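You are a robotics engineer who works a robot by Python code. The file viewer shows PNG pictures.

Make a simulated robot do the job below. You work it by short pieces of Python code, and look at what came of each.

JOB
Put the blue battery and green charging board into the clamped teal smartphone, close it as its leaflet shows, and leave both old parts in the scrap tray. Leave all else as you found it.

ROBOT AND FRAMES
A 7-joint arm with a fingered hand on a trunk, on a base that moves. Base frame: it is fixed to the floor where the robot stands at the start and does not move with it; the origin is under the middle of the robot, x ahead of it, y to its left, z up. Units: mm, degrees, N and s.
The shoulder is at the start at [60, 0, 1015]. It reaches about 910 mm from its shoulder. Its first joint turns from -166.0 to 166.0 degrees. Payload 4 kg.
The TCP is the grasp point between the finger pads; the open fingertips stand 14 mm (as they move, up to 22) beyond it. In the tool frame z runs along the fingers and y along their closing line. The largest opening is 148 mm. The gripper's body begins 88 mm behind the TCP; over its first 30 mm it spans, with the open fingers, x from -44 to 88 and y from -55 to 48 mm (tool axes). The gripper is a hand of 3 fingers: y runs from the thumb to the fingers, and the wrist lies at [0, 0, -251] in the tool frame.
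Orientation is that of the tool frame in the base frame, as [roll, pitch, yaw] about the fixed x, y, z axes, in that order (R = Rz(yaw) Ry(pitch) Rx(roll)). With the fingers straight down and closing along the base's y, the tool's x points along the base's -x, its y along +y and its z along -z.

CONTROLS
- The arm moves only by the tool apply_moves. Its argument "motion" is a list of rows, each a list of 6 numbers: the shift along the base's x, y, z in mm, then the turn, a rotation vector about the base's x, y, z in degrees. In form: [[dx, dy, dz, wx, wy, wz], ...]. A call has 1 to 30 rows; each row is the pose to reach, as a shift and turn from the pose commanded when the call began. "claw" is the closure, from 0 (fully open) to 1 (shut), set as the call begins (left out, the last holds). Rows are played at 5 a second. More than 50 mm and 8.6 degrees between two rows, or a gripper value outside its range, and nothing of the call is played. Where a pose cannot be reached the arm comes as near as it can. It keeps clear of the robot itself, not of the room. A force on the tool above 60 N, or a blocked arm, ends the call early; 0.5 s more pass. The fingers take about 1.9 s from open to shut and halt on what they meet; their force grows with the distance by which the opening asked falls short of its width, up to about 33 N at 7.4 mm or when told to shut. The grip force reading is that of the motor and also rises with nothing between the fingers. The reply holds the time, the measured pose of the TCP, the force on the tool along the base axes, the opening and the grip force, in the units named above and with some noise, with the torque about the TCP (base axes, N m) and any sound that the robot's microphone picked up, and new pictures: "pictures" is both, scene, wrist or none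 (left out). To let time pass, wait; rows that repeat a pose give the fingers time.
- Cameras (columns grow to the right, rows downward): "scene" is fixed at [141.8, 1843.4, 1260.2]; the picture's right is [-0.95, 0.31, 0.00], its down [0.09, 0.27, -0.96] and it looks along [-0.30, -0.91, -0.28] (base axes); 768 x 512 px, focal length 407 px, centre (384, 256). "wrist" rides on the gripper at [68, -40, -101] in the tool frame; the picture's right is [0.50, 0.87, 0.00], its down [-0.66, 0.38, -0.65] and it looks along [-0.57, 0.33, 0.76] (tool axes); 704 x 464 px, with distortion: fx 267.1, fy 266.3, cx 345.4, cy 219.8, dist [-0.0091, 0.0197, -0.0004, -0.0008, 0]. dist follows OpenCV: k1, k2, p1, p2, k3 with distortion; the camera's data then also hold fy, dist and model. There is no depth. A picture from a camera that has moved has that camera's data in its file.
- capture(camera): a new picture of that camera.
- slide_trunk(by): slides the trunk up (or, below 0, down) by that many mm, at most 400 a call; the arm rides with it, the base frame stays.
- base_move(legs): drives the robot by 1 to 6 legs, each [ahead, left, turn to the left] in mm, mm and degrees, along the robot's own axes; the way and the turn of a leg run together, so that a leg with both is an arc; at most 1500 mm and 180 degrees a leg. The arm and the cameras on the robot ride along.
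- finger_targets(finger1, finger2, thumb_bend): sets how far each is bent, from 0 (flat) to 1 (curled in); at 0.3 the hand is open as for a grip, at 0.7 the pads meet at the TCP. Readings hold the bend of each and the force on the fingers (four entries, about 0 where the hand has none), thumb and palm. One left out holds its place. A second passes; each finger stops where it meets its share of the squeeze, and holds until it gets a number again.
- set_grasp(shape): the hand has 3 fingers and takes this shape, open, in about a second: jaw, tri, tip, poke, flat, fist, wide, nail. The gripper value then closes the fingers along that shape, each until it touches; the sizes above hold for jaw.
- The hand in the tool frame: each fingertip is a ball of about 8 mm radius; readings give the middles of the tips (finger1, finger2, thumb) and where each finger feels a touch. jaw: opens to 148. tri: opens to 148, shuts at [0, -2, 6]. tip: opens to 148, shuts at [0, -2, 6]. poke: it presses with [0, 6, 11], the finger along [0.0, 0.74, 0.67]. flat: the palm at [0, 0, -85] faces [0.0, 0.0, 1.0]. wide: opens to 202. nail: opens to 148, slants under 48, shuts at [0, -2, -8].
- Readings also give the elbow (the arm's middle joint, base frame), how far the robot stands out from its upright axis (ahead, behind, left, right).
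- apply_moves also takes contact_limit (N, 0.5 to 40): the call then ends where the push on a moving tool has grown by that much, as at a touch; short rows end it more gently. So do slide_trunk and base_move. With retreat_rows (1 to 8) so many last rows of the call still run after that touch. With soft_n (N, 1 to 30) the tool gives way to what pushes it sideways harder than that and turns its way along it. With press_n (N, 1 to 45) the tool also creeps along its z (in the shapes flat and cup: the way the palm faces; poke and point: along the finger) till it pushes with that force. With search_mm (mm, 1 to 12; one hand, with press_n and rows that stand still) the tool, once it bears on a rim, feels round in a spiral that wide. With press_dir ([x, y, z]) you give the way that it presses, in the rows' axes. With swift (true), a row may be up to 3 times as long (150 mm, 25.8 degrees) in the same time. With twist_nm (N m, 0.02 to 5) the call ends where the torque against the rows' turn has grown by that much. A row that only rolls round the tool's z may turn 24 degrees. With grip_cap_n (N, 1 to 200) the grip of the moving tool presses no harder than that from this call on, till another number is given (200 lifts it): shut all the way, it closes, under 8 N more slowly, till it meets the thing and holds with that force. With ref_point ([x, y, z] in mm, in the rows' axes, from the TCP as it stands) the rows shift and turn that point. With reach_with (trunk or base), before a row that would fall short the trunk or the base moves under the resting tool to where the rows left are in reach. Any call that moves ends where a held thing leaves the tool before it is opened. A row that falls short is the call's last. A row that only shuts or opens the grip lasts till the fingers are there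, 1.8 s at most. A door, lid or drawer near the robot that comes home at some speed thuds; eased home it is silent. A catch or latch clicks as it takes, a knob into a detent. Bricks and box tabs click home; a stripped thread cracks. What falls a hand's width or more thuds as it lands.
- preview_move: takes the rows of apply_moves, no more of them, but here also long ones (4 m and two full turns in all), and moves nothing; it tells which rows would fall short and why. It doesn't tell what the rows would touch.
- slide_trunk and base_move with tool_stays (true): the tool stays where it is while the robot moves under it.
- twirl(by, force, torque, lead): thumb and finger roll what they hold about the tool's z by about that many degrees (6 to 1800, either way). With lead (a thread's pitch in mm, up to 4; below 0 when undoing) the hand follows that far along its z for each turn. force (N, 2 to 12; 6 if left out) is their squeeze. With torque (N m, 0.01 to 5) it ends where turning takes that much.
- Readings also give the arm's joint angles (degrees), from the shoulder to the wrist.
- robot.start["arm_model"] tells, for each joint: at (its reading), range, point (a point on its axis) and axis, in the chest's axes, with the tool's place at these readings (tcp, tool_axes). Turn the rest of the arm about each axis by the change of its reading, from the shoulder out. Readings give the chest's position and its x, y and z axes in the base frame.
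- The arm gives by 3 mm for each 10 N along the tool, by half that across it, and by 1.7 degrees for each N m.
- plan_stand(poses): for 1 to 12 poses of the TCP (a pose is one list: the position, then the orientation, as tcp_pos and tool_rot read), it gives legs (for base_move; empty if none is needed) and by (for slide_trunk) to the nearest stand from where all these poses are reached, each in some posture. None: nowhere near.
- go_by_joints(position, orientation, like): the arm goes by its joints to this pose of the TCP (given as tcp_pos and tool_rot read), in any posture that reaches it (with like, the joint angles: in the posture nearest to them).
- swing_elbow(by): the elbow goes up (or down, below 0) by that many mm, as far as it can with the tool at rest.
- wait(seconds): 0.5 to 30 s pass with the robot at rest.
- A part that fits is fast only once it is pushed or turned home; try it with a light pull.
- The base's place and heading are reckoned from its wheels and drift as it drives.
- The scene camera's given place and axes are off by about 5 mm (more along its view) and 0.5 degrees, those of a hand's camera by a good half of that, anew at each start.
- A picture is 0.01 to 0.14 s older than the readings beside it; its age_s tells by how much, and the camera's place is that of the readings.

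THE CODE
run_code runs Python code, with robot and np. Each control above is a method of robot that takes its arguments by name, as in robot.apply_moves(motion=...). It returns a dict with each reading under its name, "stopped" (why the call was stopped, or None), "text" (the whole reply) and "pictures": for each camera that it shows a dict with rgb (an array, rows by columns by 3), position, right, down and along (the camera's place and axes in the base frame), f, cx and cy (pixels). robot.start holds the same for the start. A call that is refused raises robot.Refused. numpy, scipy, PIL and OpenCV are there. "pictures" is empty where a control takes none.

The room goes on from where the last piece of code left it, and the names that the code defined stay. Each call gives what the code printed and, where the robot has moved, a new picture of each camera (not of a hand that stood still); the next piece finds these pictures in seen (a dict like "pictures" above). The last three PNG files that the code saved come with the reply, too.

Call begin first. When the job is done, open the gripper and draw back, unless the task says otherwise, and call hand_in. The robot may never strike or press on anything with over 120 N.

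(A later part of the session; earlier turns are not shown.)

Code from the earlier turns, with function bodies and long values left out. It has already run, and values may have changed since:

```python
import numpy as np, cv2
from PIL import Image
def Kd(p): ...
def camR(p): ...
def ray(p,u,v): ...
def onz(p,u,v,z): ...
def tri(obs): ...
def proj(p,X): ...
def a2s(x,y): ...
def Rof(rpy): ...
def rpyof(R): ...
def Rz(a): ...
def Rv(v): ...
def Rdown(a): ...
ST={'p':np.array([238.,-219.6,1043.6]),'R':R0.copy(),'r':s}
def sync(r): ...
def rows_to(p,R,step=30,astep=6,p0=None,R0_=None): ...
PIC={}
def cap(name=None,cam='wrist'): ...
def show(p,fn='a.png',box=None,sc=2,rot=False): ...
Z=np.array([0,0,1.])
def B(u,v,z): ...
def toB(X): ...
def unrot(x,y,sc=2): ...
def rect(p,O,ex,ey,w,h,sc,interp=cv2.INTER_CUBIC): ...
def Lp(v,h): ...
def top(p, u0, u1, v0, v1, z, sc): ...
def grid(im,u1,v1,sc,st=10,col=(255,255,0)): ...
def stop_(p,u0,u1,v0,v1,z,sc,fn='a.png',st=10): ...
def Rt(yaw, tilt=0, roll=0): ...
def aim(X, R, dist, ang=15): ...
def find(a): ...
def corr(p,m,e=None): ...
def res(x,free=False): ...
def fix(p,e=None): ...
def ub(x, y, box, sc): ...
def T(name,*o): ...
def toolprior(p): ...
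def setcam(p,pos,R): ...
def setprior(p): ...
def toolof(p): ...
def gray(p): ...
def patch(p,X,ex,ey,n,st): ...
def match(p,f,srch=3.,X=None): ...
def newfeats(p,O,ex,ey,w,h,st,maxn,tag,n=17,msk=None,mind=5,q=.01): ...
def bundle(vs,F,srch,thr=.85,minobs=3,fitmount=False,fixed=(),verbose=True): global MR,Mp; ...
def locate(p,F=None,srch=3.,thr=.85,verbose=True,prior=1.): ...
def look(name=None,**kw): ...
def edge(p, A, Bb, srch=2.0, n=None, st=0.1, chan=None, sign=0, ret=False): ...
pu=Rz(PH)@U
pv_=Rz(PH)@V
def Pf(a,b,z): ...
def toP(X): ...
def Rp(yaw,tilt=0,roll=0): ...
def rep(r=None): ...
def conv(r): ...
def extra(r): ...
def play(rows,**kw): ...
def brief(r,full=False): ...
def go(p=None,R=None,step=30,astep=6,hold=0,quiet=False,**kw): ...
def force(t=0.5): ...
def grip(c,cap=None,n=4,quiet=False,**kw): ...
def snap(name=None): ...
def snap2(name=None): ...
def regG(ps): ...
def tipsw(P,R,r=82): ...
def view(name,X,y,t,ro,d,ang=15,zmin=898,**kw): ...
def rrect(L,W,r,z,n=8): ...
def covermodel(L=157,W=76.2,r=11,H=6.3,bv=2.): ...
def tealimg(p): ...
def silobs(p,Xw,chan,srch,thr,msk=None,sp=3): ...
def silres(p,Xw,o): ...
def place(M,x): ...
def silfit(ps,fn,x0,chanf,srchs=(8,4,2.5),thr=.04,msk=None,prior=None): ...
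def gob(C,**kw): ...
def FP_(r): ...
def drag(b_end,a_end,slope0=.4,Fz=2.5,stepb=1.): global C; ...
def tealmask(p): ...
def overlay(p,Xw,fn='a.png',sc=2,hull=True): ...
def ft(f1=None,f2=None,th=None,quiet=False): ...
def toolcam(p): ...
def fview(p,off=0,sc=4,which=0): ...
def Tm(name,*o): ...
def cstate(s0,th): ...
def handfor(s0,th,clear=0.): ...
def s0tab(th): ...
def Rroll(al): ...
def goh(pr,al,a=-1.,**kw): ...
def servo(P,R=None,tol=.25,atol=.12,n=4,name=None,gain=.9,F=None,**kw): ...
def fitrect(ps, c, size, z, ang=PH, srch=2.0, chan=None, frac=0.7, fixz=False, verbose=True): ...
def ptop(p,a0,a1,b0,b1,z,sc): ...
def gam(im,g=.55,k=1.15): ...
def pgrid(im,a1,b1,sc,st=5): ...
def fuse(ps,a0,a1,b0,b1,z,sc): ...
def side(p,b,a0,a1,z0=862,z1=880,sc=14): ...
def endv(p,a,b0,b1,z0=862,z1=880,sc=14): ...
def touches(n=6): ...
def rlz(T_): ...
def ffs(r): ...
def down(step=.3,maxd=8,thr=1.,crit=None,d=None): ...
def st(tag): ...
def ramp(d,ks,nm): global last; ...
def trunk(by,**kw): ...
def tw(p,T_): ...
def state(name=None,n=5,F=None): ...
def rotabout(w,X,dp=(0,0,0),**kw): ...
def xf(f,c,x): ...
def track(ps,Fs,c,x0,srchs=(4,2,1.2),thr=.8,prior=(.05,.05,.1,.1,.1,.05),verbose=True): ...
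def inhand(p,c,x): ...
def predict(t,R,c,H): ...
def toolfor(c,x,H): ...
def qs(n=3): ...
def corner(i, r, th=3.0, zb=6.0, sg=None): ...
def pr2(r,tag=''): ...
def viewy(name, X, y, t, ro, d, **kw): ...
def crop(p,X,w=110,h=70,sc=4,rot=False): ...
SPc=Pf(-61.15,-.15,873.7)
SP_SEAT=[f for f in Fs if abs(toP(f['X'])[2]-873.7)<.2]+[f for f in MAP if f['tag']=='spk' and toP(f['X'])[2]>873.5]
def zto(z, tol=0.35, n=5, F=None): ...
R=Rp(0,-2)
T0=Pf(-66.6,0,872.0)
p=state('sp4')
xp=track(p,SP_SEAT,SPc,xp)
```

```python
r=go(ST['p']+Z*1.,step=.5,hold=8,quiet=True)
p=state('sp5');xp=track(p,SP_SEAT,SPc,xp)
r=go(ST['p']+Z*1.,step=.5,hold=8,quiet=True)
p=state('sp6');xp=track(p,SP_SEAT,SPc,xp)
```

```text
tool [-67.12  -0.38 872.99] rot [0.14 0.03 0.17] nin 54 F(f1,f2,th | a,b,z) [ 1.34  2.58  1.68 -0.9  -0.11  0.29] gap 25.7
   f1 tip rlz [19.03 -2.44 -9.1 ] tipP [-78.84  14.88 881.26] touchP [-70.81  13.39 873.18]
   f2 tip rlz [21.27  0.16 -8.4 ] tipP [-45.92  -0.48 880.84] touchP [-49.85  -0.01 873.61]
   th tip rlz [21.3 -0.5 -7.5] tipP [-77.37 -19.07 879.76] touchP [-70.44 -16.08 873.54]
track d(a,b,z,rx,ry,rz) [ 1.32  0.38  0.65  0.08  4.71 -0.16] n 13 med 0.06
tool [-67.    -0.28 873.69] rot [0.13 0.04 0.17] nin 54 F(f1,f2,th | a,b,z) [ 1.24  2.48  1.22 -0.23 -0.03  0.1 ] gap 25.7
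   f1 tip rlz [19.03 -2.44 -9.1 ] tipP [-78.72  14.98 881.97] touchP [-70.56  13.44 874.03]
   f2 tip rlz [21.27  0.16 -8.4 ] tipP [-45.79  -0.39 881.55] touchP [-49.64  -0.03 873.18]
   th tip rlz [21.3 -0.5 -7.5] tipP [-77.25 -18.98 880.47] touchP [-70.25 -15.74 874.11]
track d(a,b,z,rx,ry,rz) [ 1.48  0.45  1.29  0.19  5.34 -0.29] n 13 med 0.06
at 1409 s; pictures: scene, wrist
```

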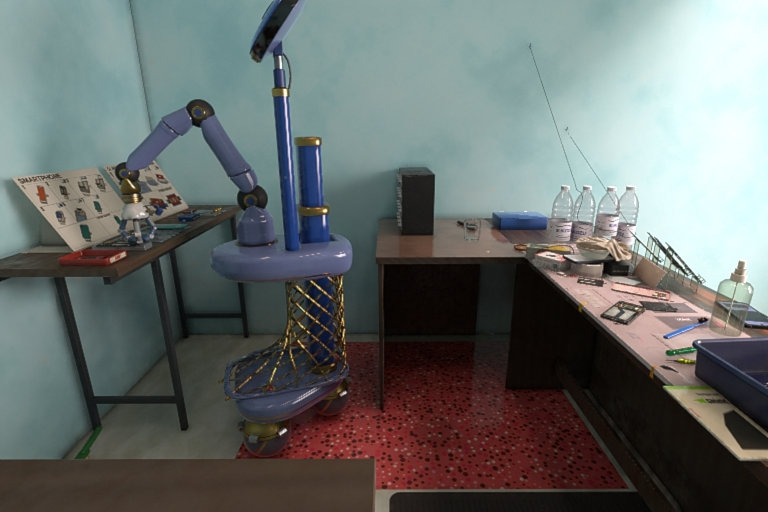

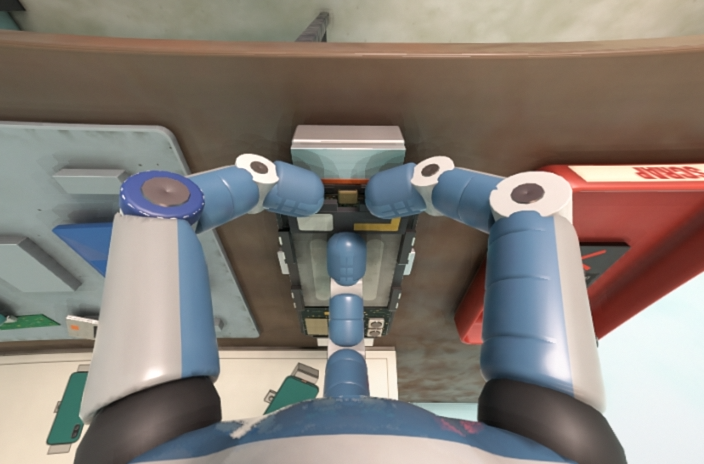

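```python
for k in range(6):
    r=go(ST['p']-Z*.6,hold=3,quiet=True);p=look(verbose=False);xp=track(p,SP_SEAT,SPc,xp,verbose=False);print(k,toP(p['t']),FP_(r),ffs(r),xp)
    if FP_(r)[2]>2.2 or xp[4]<1.0: break
p=state('sp7')
for k in range(3):
    r=go(ST['p']+Z*2,step=.7,hold=3,quiet=True);p=look('sp8',verbose=False);xp=track(p,SP_SEAT,SPc,xp+[0,0,1.5,0,0,0],verbose=False);print(k,toP(p['t']),FP_(r),ffs(r),xp)
    if r['stopped']: break
p=state('sp8')
```

```text
0 [-66.85  -0.17 873.6 ] [-2.54  0.12  0.24] [1.5 2.4 3.2] [ 1.39  0.4   1.23  0.17  5.5  -0.21]
1 [-66.84  -0.17 873.6 ] [-2.32  0.3   0.69] [1.6 2.4 3.2] [ 1.38  0.41  1.25  0.17  5.51 -0.2 ]
2 [-66.72  -0.03 872.82] [-3.17  0.42  1.48] [1.7 3.  4. ] [ 1.37  0.43  0.46 -0.38  4.16 -0.11]
HEARD snap
3 [-67.39   0.06 872.14] [-1.82 -0.04  1.65] [2.1 5.4 4.3] [ 0.22  0.08 -0.15 -0.2  -0.58  0.  ]
tool [-67.39   0.06 872.14] rot [ 0.16 -0.07  0.08] nin 44 F(f1,f2,th | a,b,z) [ 2.02  3.04  3.44 -3.22 -0.3   0.66] gap 26.3
   f1 tip rlz [19.03 -2.44 -9.1 ] tipP [-79.1   15.33 880.4 ] touchP [-71.54  13.02 873.35]
   f2 tip rlz [22.76 -0.07 -8.38] tipP [-44.7    0.14 880.03] touchP [-50.32  -0.59 873.42]
   th tip rlz [21.3 -0.5 -7.5] tipP [-77.67 -18.62 878.89] touchP [-71.22 -16.3  872.3 ]
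0 [-67.61  -0.14 873.17] [-3.85  0.35 -1.51] [1.6 1.1 3.1] [ 0.24  0.1  -0.21 -0.31 -0.11 -0.03]
!! STOP stopped in row 4: the held thing left the tool; the commanded pose is now the measured one [] [452.1  353.23 874.3 ]
Traceback (most recent call last):
  File "code106", line 6, in <module>
    r=go(ST['p']+Z*2,step=.7,hold=3,quiet=True);p=look('sp8',verbose=False);xp=track(p,SP_SEAT,SPc,xp+[0,0,1.5,0,0,0],verbose=False);print(k,toP(p['t']),FP_(r),ffs(r),xp)
                                                                                                                                                         ~~~^^^
  File "code31", line 2, in FP_
    def FP_(r): f=np.array(r['mean force']);return np.array([f@pu,f@pv_,f[2]])
                           ~^^^^^^^^^^^^^^
KeyError: 'mean force'
at 1421 s; pictures: scene, wrist
```

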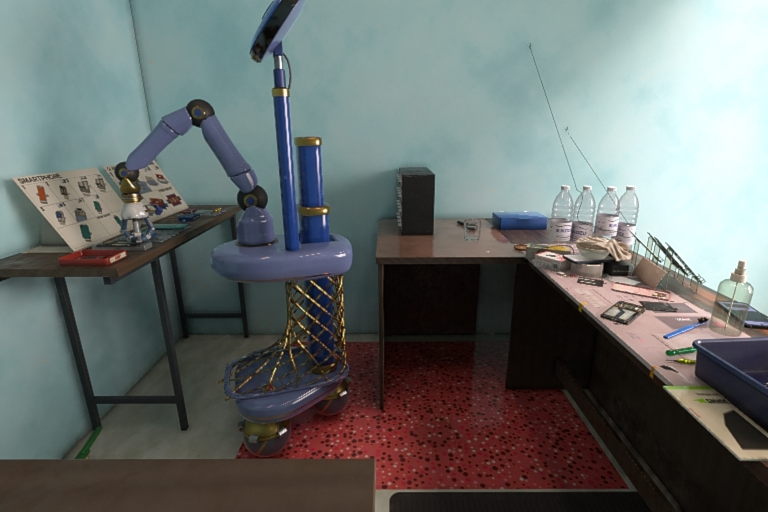

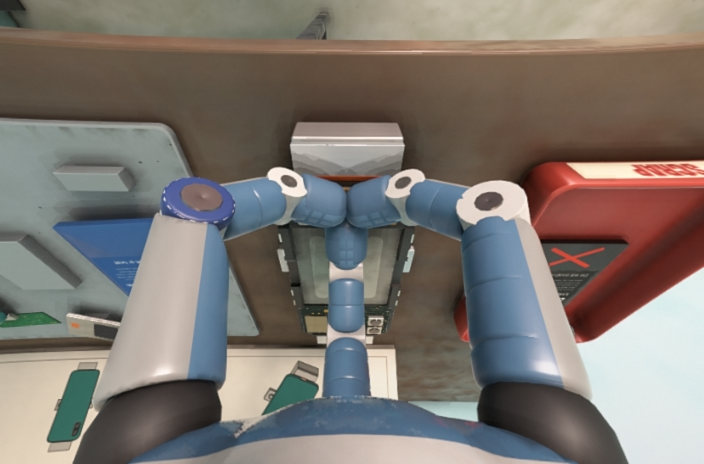

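```python
def FP_(r): f=np.array(r.get('mean force',r['contact_force']));return np.array([f@pu,f@pv_,f[2]])
go(ST['p']+Z*4,hold=1,quiet=True);grip(.76,cap=20,n=8,quiet=True);grip(.795,n=5,quiet=True)
R=Rp(0,0);T0=Pf(-67.6,-.15,872.0)
servo(T0+Z*4,R,tol=.4,n=4)
p=state();xp=track(p,SP_SEAT,SPc,[0]*6)
r=down(.4,6,.6)
p=state('sp9');xp=track(p,SP_SEAT,SPc,[0]*6)
```

```text
servo 1 err [ 0.16 -0.2  -0.1 ] [ 0.12 -0.04 -0.11] nin 58
tool [-67.72   0.05 876.12] rot [-0.09 -0.06  0.13] nin 56 F(f1,f2,th | a,b,z) [ 0.04  0.04  0.02 -0.03 -0.1  -0.08] gap 29.3
   f1 tip rlz [22.83 -0.25 -7.8 ] tipP [-79.38  19.69 883.19] touchP [nan nan nan]
   f2 tip rlz [23.74  0.89 -7.9 ] tipP [-43.98  -0.78 883.3 ] touchP [nan nan nan]
   th tip rlz [23.2  0.2 -8.3] tipP [-79.45 -19.95 883.78] touchP [nan nan nan]
track d(a,b,z,rx,ry,rz) [ 0.22  0.   -0.26  0.25 -0.81  0.15] n 13 med 0.07
tool [-68.03   0.2  871.85] rot [-0.08 -0.09  0.12] nin 48 F(f1,f2,th | a,b,z) [ 0.    1.36  0.02  0.32 -0.1   1.25] gap 30.0
   f1 tip rlz [22.83 -0.25 -7.8 ] tipP [-79.69  19.85 878.91] touchP [nan nan nan]
   f2 tip rlz [23.35  0.6  -7.54] tipP [-44.67  -0.35 878.68] touchP [-49.9    2.76 871.62]
   th tip rlz [23.2  0.2 -8.3] tipP [-79.77 -19.8  879.5 ] touchP [nan nan nan]
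track d(a,b,z,rx,ry,rz) [-0.05  0.06  0.04 -0.27 -0.15 -0.15] n 13 med 0.06
at 1441 s; pictures: scene, wrist
```

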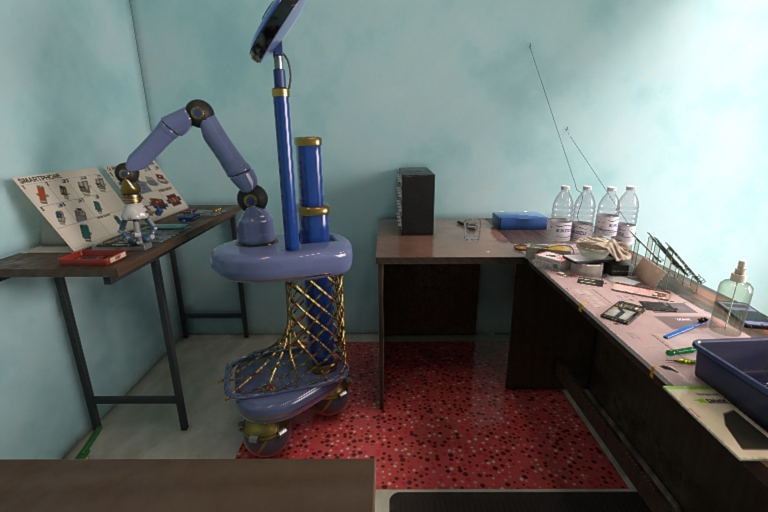

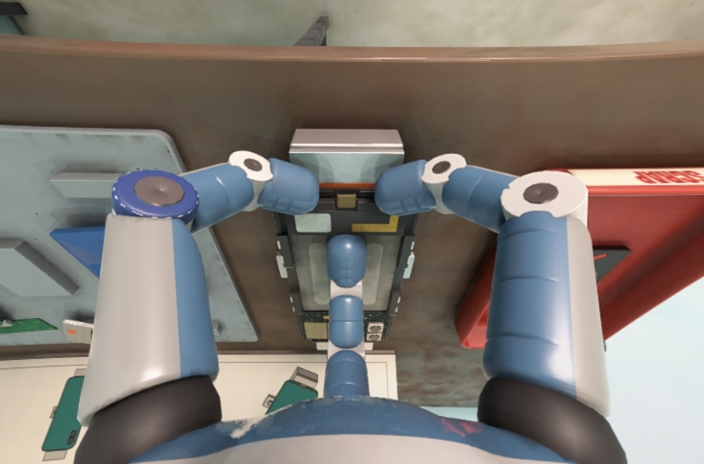

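```python
r=grip(1,cap=5,n=12)
p=state('sp10');xp=track(p,SP_SEAT,SPc,[0]*6)
```

```text
F [-1.86, 0.59, 1.34] T [-0.02, -0.03, -0.02] gap 23.6 gf 5.3 ff [3.2, 5.5, 0.0, 0.0, 4.3, 0.0] tips [[14.3, 6.1, -8.1], [-20.3, 11.4, -8.7], [0.2, -19.4, -8.7]] {'touch': [[7.3, 8.3, -1.1], [-16.2, 9.2, -1.9], [-4.7, -14.8, -1.0]]}
tool [-68.67   0.18 871.97] rot [-0.13 -0.1   0.08] nin 46 F(f1,f2,th | a,b,z) [ 3.26  5.42  4.42 -2.68 -0.19  1.22] gap 23.3
   f1 tip rlz [15.43 -1.87 -8.1 ] tipP [-78.02  12.63 879.33] touchP [-71.68  10.87 872.24]
   f2 tip rlz [23.28  0.28 -8.7 ] tipP [-45.39  -0.05 879.96] touchP [-50.14   0.15 873.36]
   th tip rlz [19.4  0.2 -8.7] tipP [-78.53 -16.51 880.02] touchP [-71.38 -14.69 872.09]
track d(a,b,z,rx,ry,rz) [ 0.04  0.1   0.03 -0.44  0.32 -0.3 ] n 13 med 0.06
at 1447 s; pictures: scene, wrist
```

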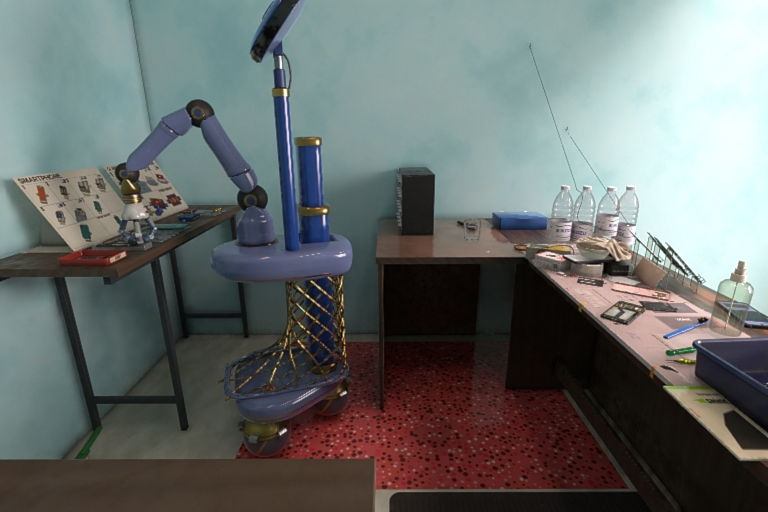

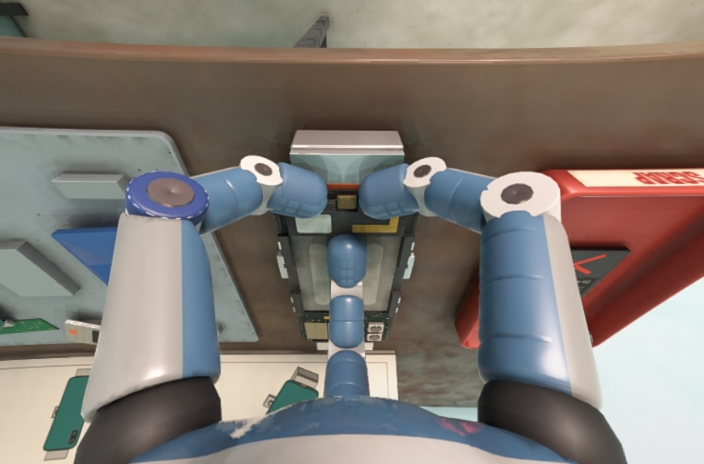

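```python
play([[0]*6]*2,grip_cap_n=4)
popped=False
for k in range(10):
    f=FP_(ST['r']);d=(Z*.5 if f[2]>-1.2 else 0*Z)+(pu*.5 if f[2]<0 else 0*pu)
    r=go(ST['p']+d,hold=2,quiet=True);print(k,FP_(r),ffs(r))
    if 'heard' in r or r['stopped']: popped='heard' in r;break
if popped: r=go(ST['p']+Z*2.5-pu*1.5,step=1,hold=3,quiet=True);print(FP_(r),ffs(r))
p=state('sp11');xp=track(p,SP_SEAT,SPc,[0,0,2.*popped,0,0,0])
```

```text
0 [-2.91 -0.14  0.56] [2.4 4.2 4.6]
1 [-3.84  2.12 -1.22] [2.3 3.9 4.6]
HEARD pop
2 [-3.27  0.37  0.08] [2.4 3.4 4.5]
[-0.24 -0.14  0.16] [1.6 2.9 1.2]
tool [-68.67  -0.25 875.01] rot [-0.1  -0.05  0.11] nin 55 F(f1,f2,th | a,b,z) [1.5  2.78 1.22 0.1  0.06 0.01] gap 23.3
   f1 tip rlz [14.82 -2.32 -8.7 ] tipP [-78.1   11.43 882.99] touchP [-71.27   8.82 876.17]
   f2 tip rlz [23.28  0.28 -8.7 ] tipP [-45.38  -0.48 882.99] touchP [-50.65  -0.45 875.05]
   th tip rlz [18.1 -0.1 -9.2] tipP [-77.6  -15.97 883.56] touchP [-70.74 -13.99 875.27]
track d(a,b,z,rx,ry,rz) [ 0.81  0.11  2.75  0.22  4.85 -0.62] n 13 med 0.07
at 1454 s; pictures: scene, wrist
```

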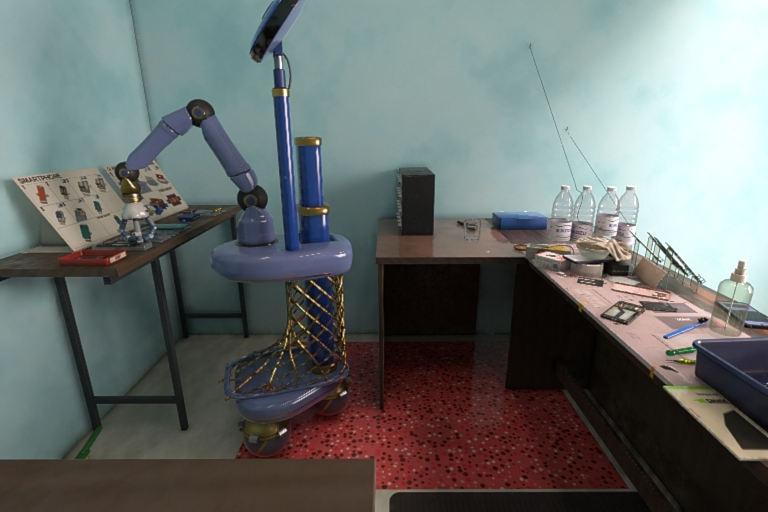

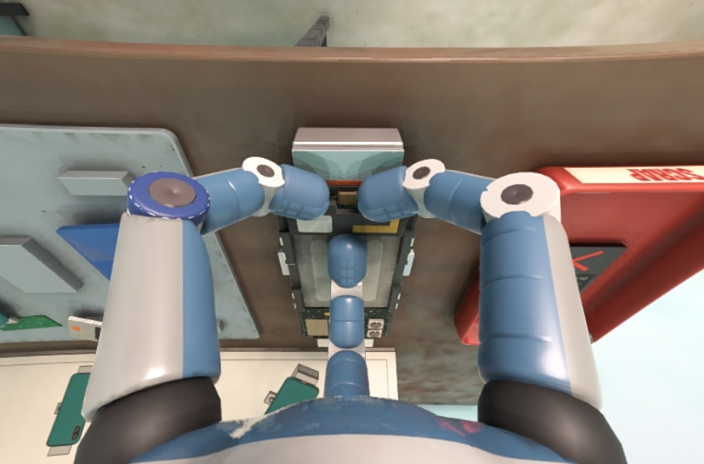

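```python
HS=inhand(PIC['sp11'],SPc,xp);print(HS[0])
r=go(ST['p']+Z*4,step=1,hold=3,quiet=True)
for k in range(2):
    p=look('sp12',verbose=False);xp=track(p,SP_SEAT,SPc,predict(p['t'],p['R'],SPc,HS));print(ffs(ST['r']),inhand(p,SPc,xp)[0]);force(3)
print(toP(B(520,141.2,859.2)),toP(B(601.4,227,859.2)))
```

```text
[-7.12  4.33 -1.45]
track d(a,b,z,rx,ry,rz) [ 0.78  0.32  6.61  0.15  4.86 -0.66] n 13 med 0.07
[1.5 2.8 1.2] [-7.11  4.33 -1.46]
track d(a,b,z,rx,ry,rz) [ 0.8   0.31  6.61  0.18  4.83 -0.64] n 13 med 0.07
[1.5 2.8 1.2] [-7.12  4.34 -1.44]
[  -0.25 -213.16  859.2 ] [  81.85 -128.03  859.2 ]
at 1463 s; pictures: scene, wrist
```

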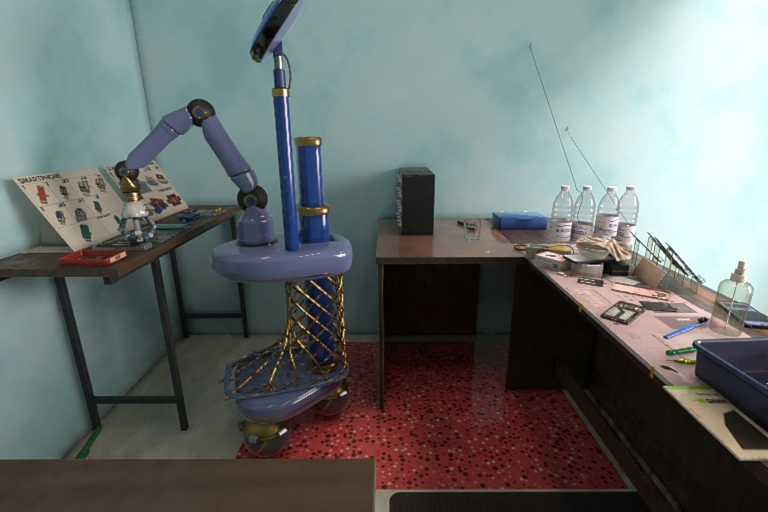

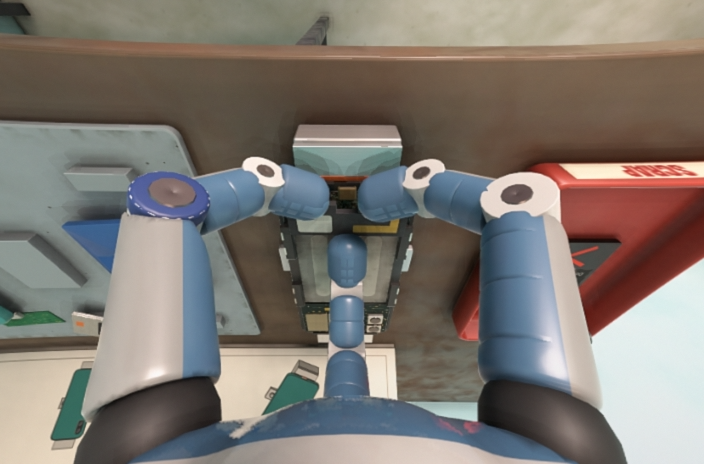

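```python
HS=inhand(PIC['sp12'],SPc,xp)
go(ST['p']+Z*4,step=2,quiet=True)
xt=np.array([60.9,-213.0,8,0,0,0.])
t,R=toolfor(SPc,xt,HS)
r=go(t,R,step=6,astep=1,hold=2,quiet=True);print(ffs(r))
r=go(t-Z*14,R,step=3,hold=2,quiet=True)
p=servo(t-Z*15,R,tol=.5,n=2,name='sp13')
xp=track(p,SP_SEAT,SPc,predict(p['t'],p['R'],SPc,HS))
r=down(.5,7,0,crit=lambda r:FP_(r)[2]>.8)
p=state('sp14');xp=track(p,SP_SEAT,SPc,predict(p['t'],p['R'],SPc,HS))
```

```text
[1.5 2.9 1.2]
servo 2 err [-0.14  0.44 -0.1 ] [-0.14  0.01  0.09] nin 20
track d(a,b,z,rx,ry,rz) [  61.08 -213.46   -6.93    0.25    0.05   -0.1 ] n 13 med 0.06
tool [  -8.91 -214.72  859.97] rot [ 0.26 -0.11  0.18] nin 19 F(f1,f2,th | a,b,z) [ 1.58  4.76  3.3  -0.44  0.05  2.77] gap 23.6
   f1 tip rlz [ 15.68  -1.43 -10.9 ] tipP [ -19.14 -201.99  869.28] touchP [ -12.17 -205.06  861.02]
   f2 tip rlz [23.28  0.28 -8.7 ] tipP [  13.55 -214.5   869.93] touchP [   9.84 -213.7   861.86]
   th tip rlz [18.1 -0.1 -9.2] tipP [ -18.32 -230.58  867.77] touchP [ -13.14 -228.36  859.87]
track d(a,b,z,rx,ry,rz) [  60.44 -214.5   -11.01   -0.16    0.23    0.67] n 13 med 0.04
at 1487 s; pictures: scene, wrist
```

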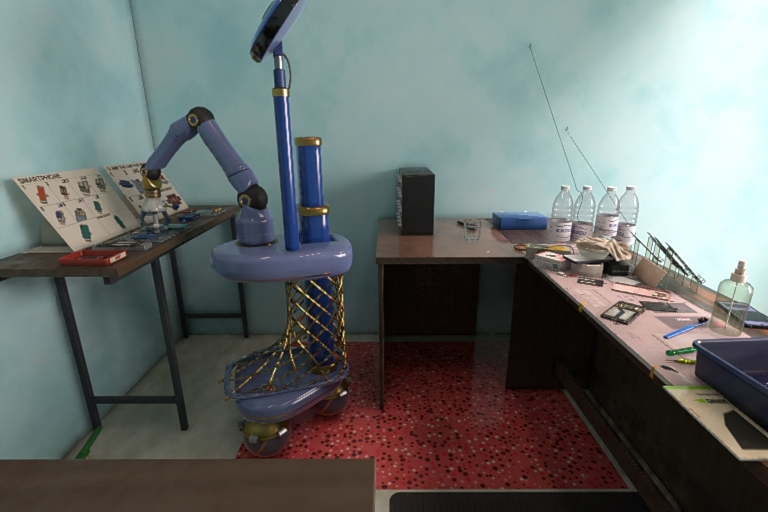

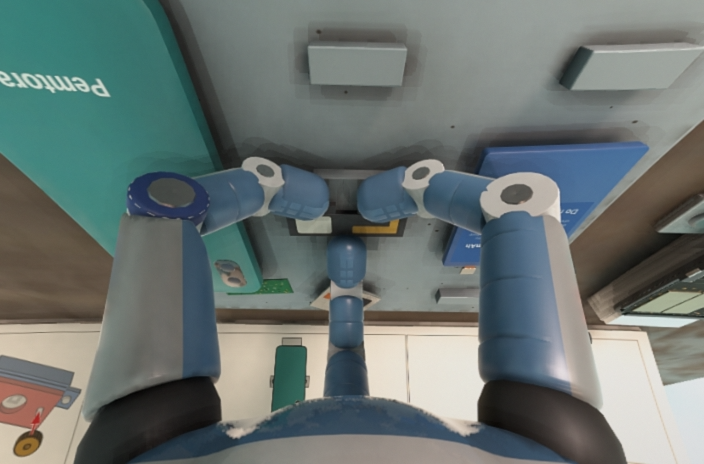

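```python
go(ST['p']+Z*.8,hold=2,quiet=True)
r=grip(.76,n=8)
go(ST['p']+Z*10,step=4,hold=1,quiet=True)
p1=look('sp15',verbose=False);go(ST['p']+Z*20,hold=2,quiet=True);p2=look('sp16',verbose=False)
SP_REST=track([p1,p2],SP_SEAT,SPc,xp)
go(ST['p']+Z*30,quiet=True)
go(Pf(-55,0,930),Rp(0),hold=1,quiet=True)
robot.set_grasp(shape='jaw');grip(0,cap=20,n=8,quiet=True)
ys=[]
for i,(X,y,t,ro,d,an) in enumerate([(Pf(-55,0,871),0,0,0,105,15),(Pf(-60,0,871),0,-25,0,125,5),(Pf(-50,0,871),90,0,0,105,15),(Pf(-60,0,871),90,-25,0,120,5),(Pf(-50,0,871),-90,0,0,105,15),(Pf(-60,0,871),-90,-25,0,120,5),(Pf(-55,0,871),-180,0,0,105,15),(Pf(-55,0,871),-180,-15,0,120,3)]):
    ys.append(viewy('y%d'%i,X,y,t,ro,d,ang=an,zmin=893))
X=Pf(-61,0,871)
ims=[crop(ys[i],X,rot=True,w=100,h=62) for i in range(8)]
Image.fromarray(np.vstack([np.hstack(ims[0:2]),np.hstack(ims[6:8])])).save('a.png')
ims=[crop(ys[i],X,rot=True,w=90,h=80) for i in(2,3,4,5)]
Image.fromarray(np.vstack([np.hstack(ims[0:2]),np.hstack(ims[2:4])])).save('b.png')
im=fuse([ys[i] for i in(0,2,4,6)],-82,-42,-40,40,870.5,14)
Image.fromarray(pgrid(gam(im.astype(np.uint8)),-42,40,14,5)).save('c.png')
```

```text
F [0.19, -0.28, 3.01] T [0.09, 0.05, -0.01] gap 35.2 gf 0.1 ff [5.6, 0.0, 0.0, 0.1, 0.2, 0.0] tips [[22.1, 12.3, -8.2], [-22.3, 12.9, -7.8], [-0.5, -25.8, -8.5]] {'touch': [[20.7, 6.2, -0.5], None, None]}
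track d(a,b,z,rx,ry,rz) [  60.55 -214.12  -10.87   -0.34   -0.61   -0.89] n 20 med 0.06
loc n 114 106 med 0.12 dx [-0.28 -0.16 -0.18  0.01 -0.    0.01] tool [477.8  354.17 905.66] -cmd [0.56 0.16 0.39] [-0.1  -0.19 -0.14]
loc n 23 21 med 0.09 dx [-0.07  0.2   0.29 -0.02 -0.05  0.01] tool [383.15 354.27 920.12] -cmd [-0.46  0.29  1.37] [ 0.13  0.04 -0.1 ]
loc n 56 50 med 0.17 dx [-0.47  0.15  0.64 -0.01  0.02  0.  ] tool [467.62 367.5  906.62] -cmd [-0.77 -0.18  1.35] [-0.03  0.23  0.12]
loc n 54 48 med 0.13 dx [-0.61 -0.27  0.27  0.03  0.02 -0.05] tool [458.87 277.67 920.63] -cmd [ 0.48 -0.98  1.7 ] [0.27 0.23 0.22]
loc n 109 103 med 0.17 dx [ 0.07 -0.13  0.24 -0.   -0.02 -0.05] tool [469.51 339.83 906.25] -cmd [ 0.89 -0.37  0.98] [-0.35 -0.22  0.16]
loc n 33 31 med 0.17 dx [ 0.39  0.12 -0.11 -0.01 -0.05 -0.11] tool [459.34 429.42 920.09] -cmd [0.72 0.35 1.16] [-0.22 -0.09 -0.06]
loc n 35 31 med 0.2 dx [-0.31  0.66 -0.25  0.05  0.02  0.03] tool [449.6  353.37 906.65] -cmd [-0.17 -0.42  1.38] [-0.13  0.15 -0.2 ]
loc n 64 57 med 0.21 dx [ 0.05 -0.6  -0.49  0.02  0.   -0.06] tool [513.48 353.53 910.68] -cmd [-0.77 -0.25  0.34] [ 0.06  0.36 -0.15]
at 1534 s; pictures: scene, wrist, a.png, b.png, c.png
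```

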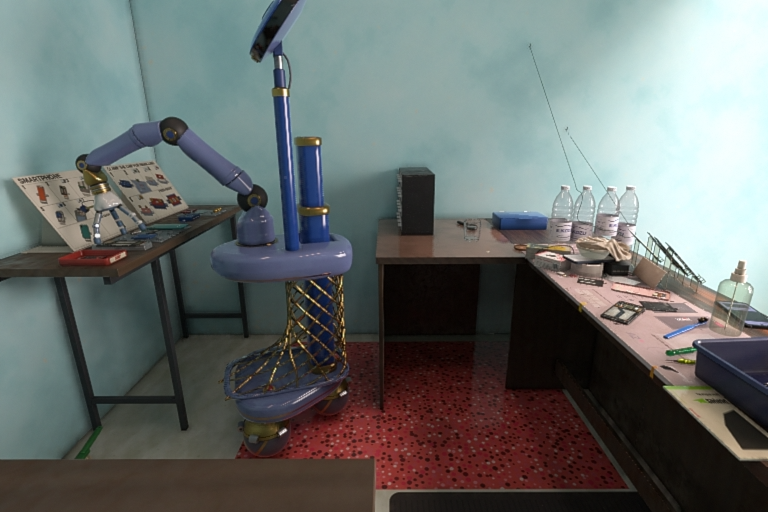

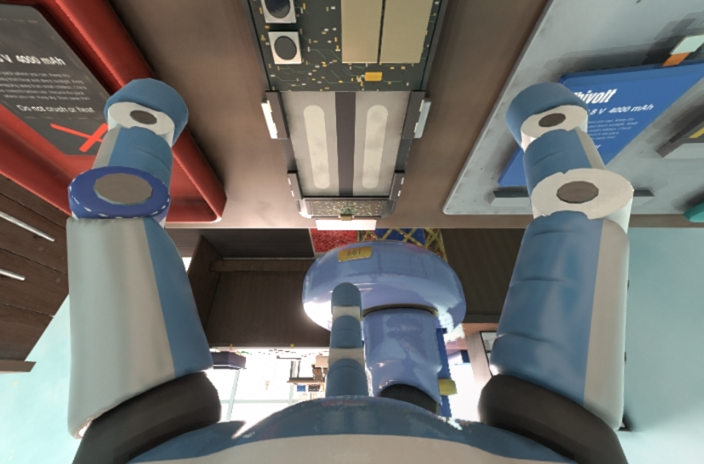

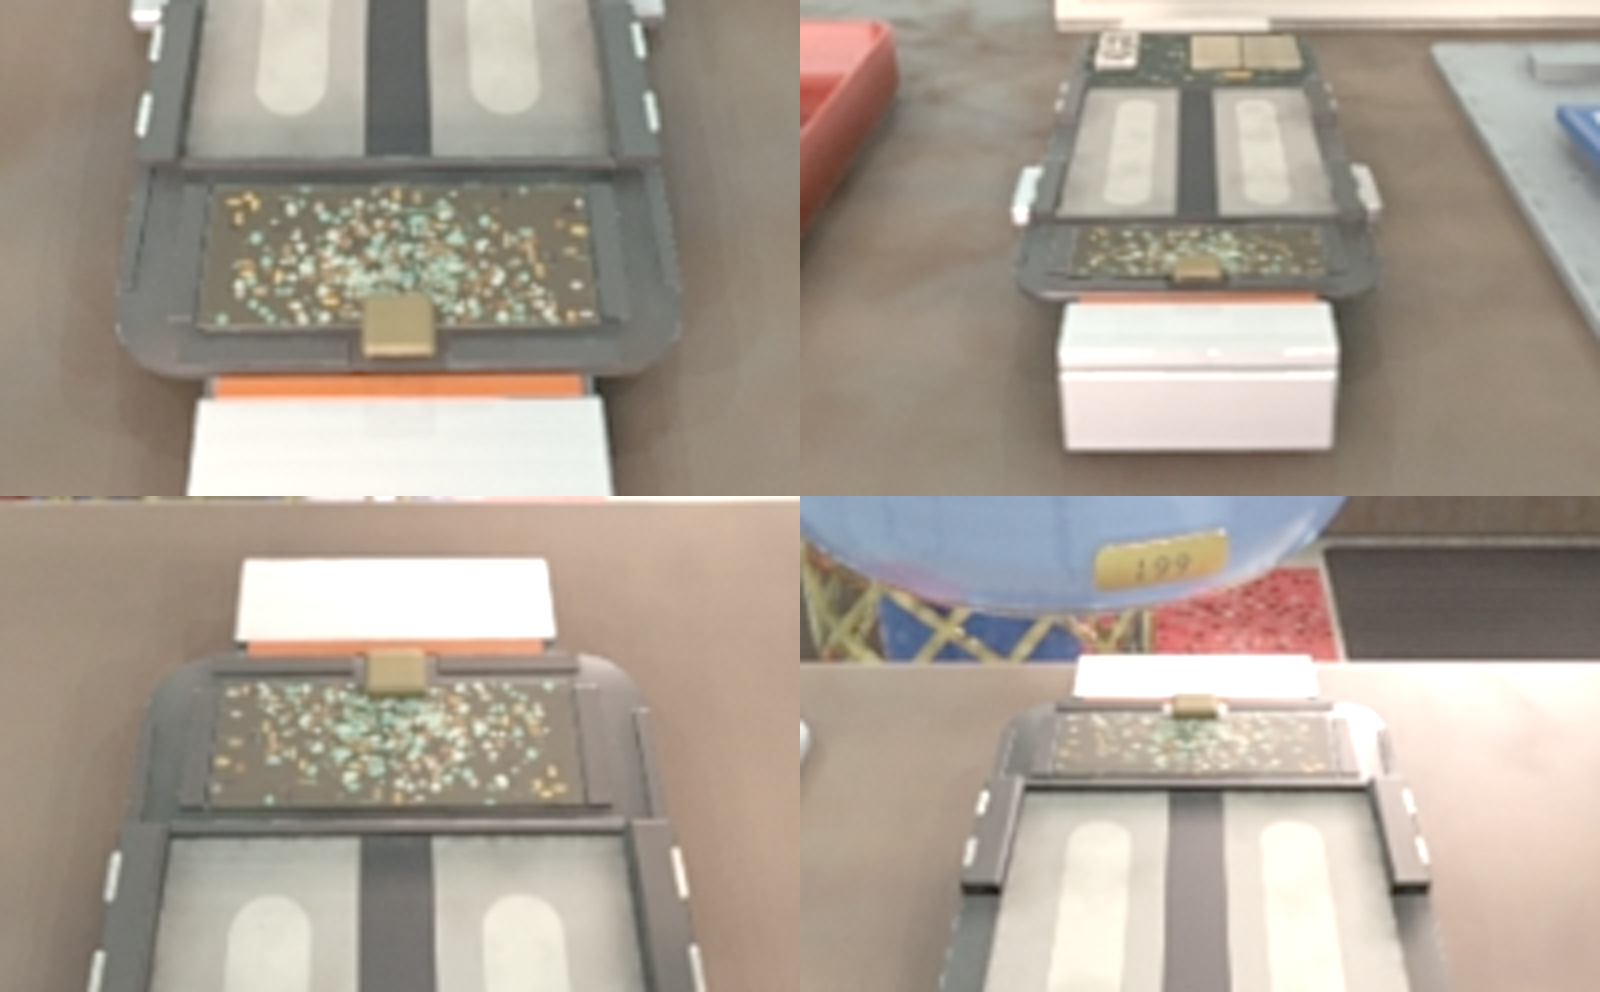

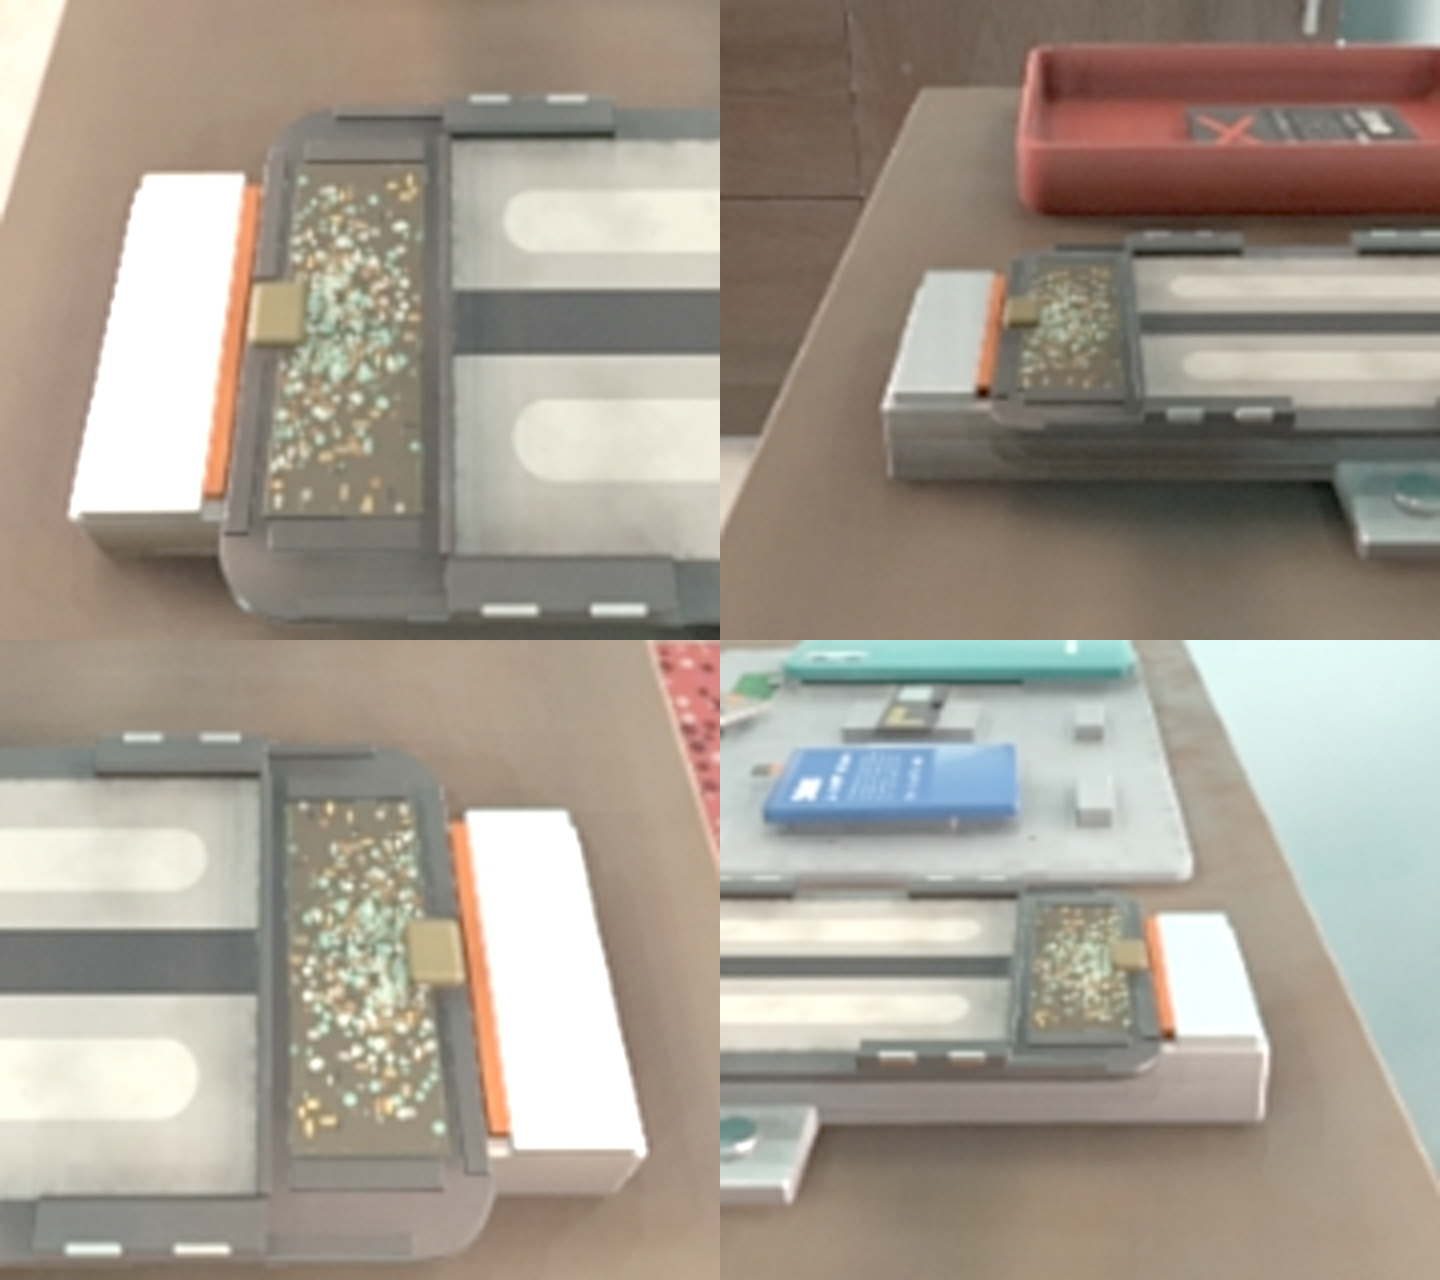

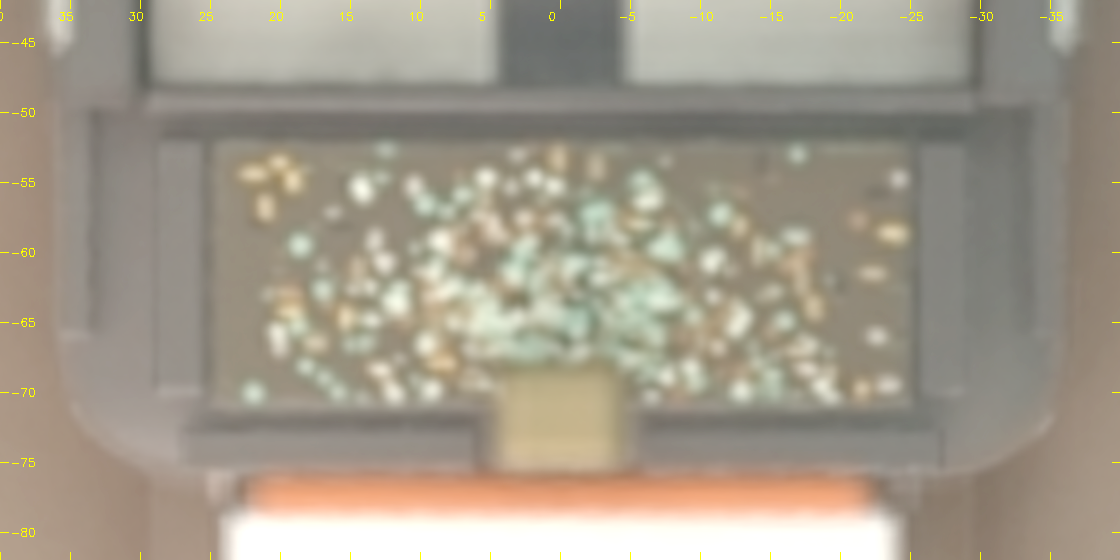

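```python
vs_=[ys[i] for i in(0,2,4,6,1,3,5,7)]
Fs=newfeats(ys[0],Pf(-50,27,870.5),-pv_,-pu,54,22,.33,60,'ob',mind=2.5,q=.003)
Fs=[f for f in Fs if -69<toP(f['X'])[0]<-53.5 and abs(toP(f['X'])[1])<23]
Fs=bundle(vs_,Fs,1.2,thr=.8,fixed=vs_)
zz=np.array([toP(f['X'])[2] for f in Fs]);print(np.sort(zz).round(2))
zb=np.median(zz)
OD_SEAT=[f for f in Fs if abs(toP(f['X'])[2]-zb)<.25]
xb=fitrect([ys[i] for i in(0,2,4,6)],toB(Pf(-61.5,-.15,zb))[:2],(19.2,49.6),zb,srch=.9,frac=.8,fixz=True);print('board',toP(B(xb[0],xb[1],xb[5])))
xq=fitrect([ys[i] for i in(0,2,4,6)],toB(Pf(-71.5,-.15,873.2))[:2],(7.2,8.8),873.2,srch=.9,frac=.6);print('port',toP(B(xq[0],xq[1],xq[5])))
ims=[pgrid(gam(ptop(ys[i],-80,-62,-12,12,873.2,20)),-62,12,20,2) for i in(0,2,4,6)]
Image.fromarray(np.vstack([np.hstack(ims[:2]),np.hstack(ims[2:])])).save('a.png')
ims=[side(ys[3],-4.5,-85,-45,866,878,sc=24),side(ys[5],4.3,-85,-45,866,878,sc=24),endv(ys[1],-75,-20,20,866,878,sc=24),endv(ys[7],-68,-20,20,866,878,sc=24)]
Image.fromarray(np.vstack(ims)).save('b.png')
```

```text
feats 45 44 44 obs 201 med px 0.043 mount [ 66.44 -39.63 -98.99] [-40.93   0.06  59.69] [44 44 44 44  3  8  6  8]
[870.03 870.05 870.06 870.06 870.07 870.07 870.08 870.08 870.08 870.08 870.09 870.09 870.09 870.09 870.09 870.09 870.1  870.1  870.1  870.1  870.1
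 870.1  870.1  870.1  870.1  870.1  870.1  870.1  870.11 870.11 870.11 870.11 870.12 870.12 870.12 870.13 870.13 870.13 870.13 870.13 870.14 870.14
 870.15 870.17]
rect [456.81 353.86  18.99  49.78   0.69 870.1 ] n 16 med 0.03
board [-61.69   0.02 870.1 ]
rect [447.24 353.74   7.77   8.34   0.4  872.63] n 16 med 0.03
port [-71.27  -0.03 872.63]
at 1534 s; pictures: a.png, b.png
```

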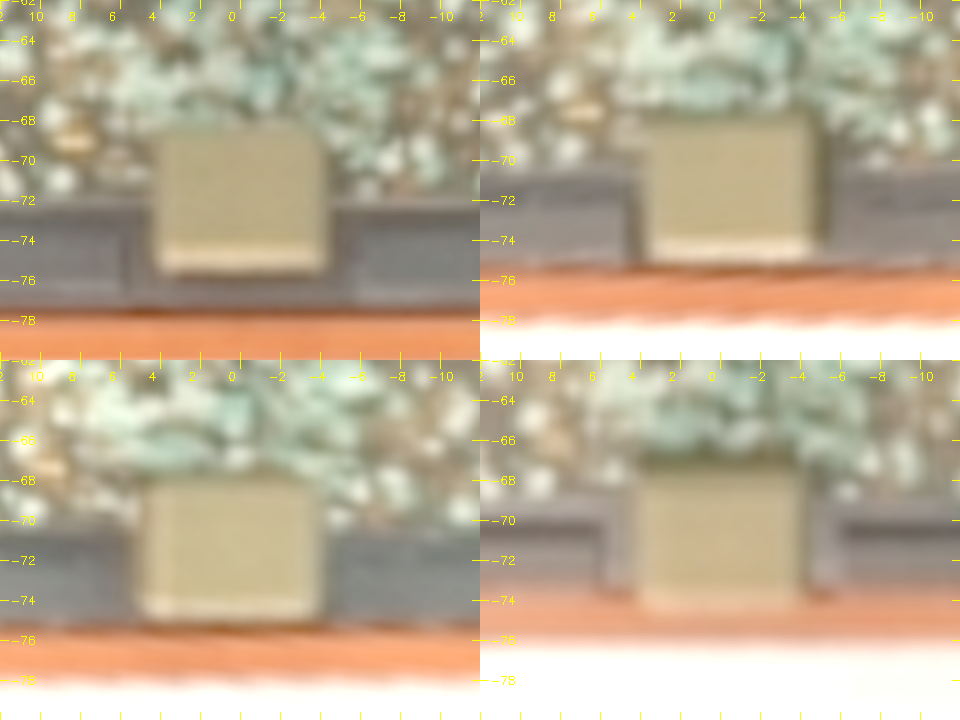

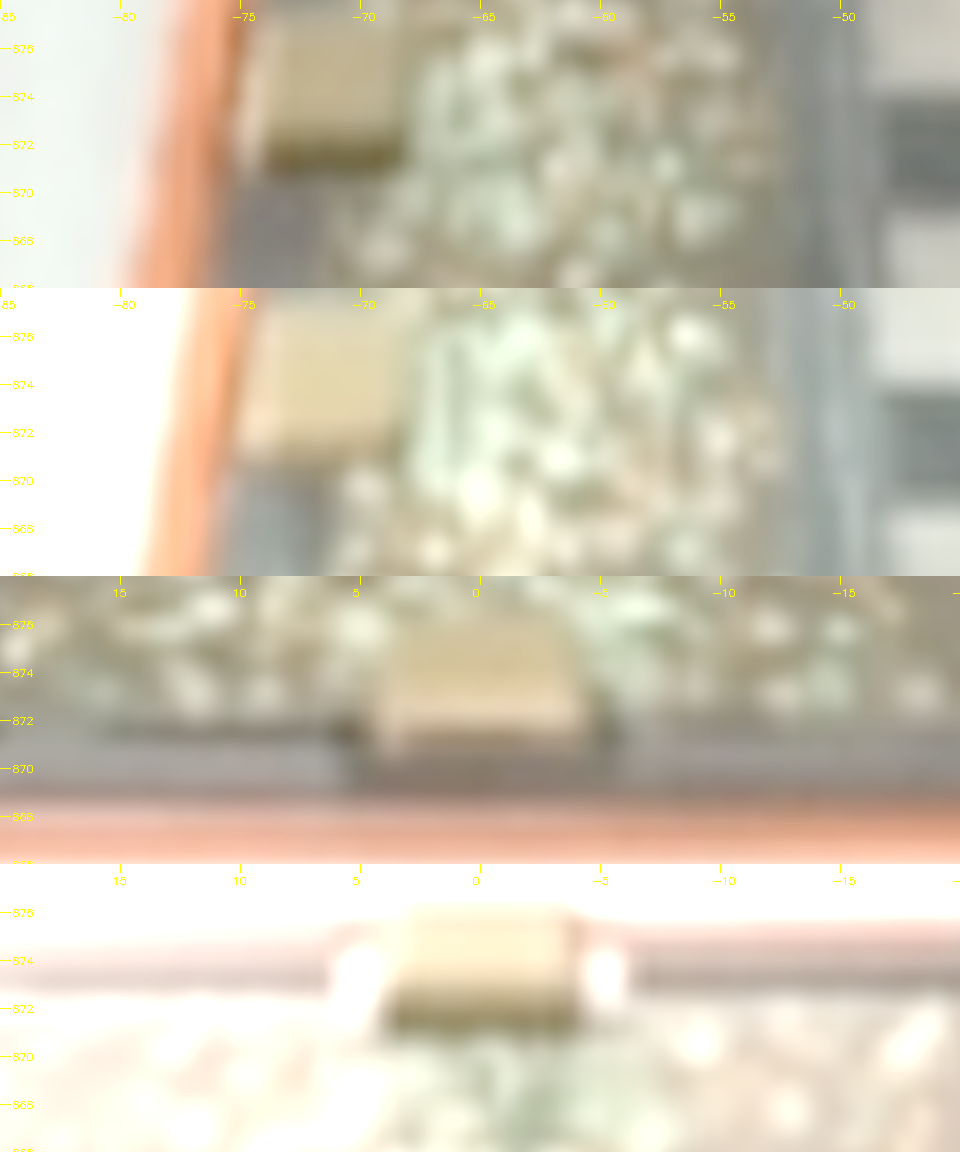

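```python
ODc=Pf(-61.65,-.05,870.1)
go(ST['p']+Z*20,quiet=True)
for y in(-120,-60,0): go(Pf(-72.6,0,925),Rp(y),quiet=True)
ST['yaw']=0
robot.set_grasp(shape='nail');grip(.9,cap=20,n=10,quiet=True)
grip(1,cap=3,n=10);print(touches(4))
grip(.91,n=8,quiet=True)
R=Rp(0);T0=Pf(-72.6,-.05,871.8)
go(T0+Z*12,R,hold=2)
servo(T0+Z*4,R,tol=.4)
p=state('od0');xo=track(p,OD_SEAT,ODc,[0]*6)
```

```text
F [-0.07, 0.0, 0.07] T [0.01, 0.02, -0.03] gap 0.0 gf 2.8 ff [0.1, 0.0, 0.2, 0.0, 0.0, 0.0] tips [[6.6, 4.3, -6.2], [-6.4, 3.5, -6.9], [0.0, -7.4, -7.0]] {}
(array([[nan, nan, nan],
       [nan, nan, nan],
       [nan, nan, nan]]), array([[ 6.6,  4.3, -6.2],
       [-6.4,  3.5, -6.9],
       [ 0. , -7.4, -7. ]]), array([ 0.08,  0.  ,  0.03, -0.08,  0.03,  0.06]))
t 1555.8 P [-73.43   1.5  885.3 ] F [0.01, 0.14, -0.27] gap 13.0 gf 0.1
servo 2 err [-0.15  0.24 -0.29] [ 0.1  -0.03  0.05] nin 50
tool [-72.3   -0.29 876.07] rot [ 0.01 -0.18 -0.14] nin 49 F(f1,f2,th | a,b,z) [ 0.    0.06  0.04 -0.12 -0.02 -0.05] gap 13.0
   f1 tip rlz [15.6  -0.58 -7.4 ] tipP [-80.58  12.95 882.75] touchP [nan nan nan]
   f2 tip rlz [15.36 -0.6  -7.6 ] tipP [-56.94   0.31 882.96] touchP [nan nan nan]
   th tip rlz [15.2 -0.3 -7.7] tipP [-79.65 -13.58 883.09] touchP [nan nan nan]
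track d(a,b,z,rx,ry,rz) [ 0.14 -0.01  0.03  0.    0.   -0.01] n 1 med 0.0
at 1562 s; pictures: scene, wrist
```

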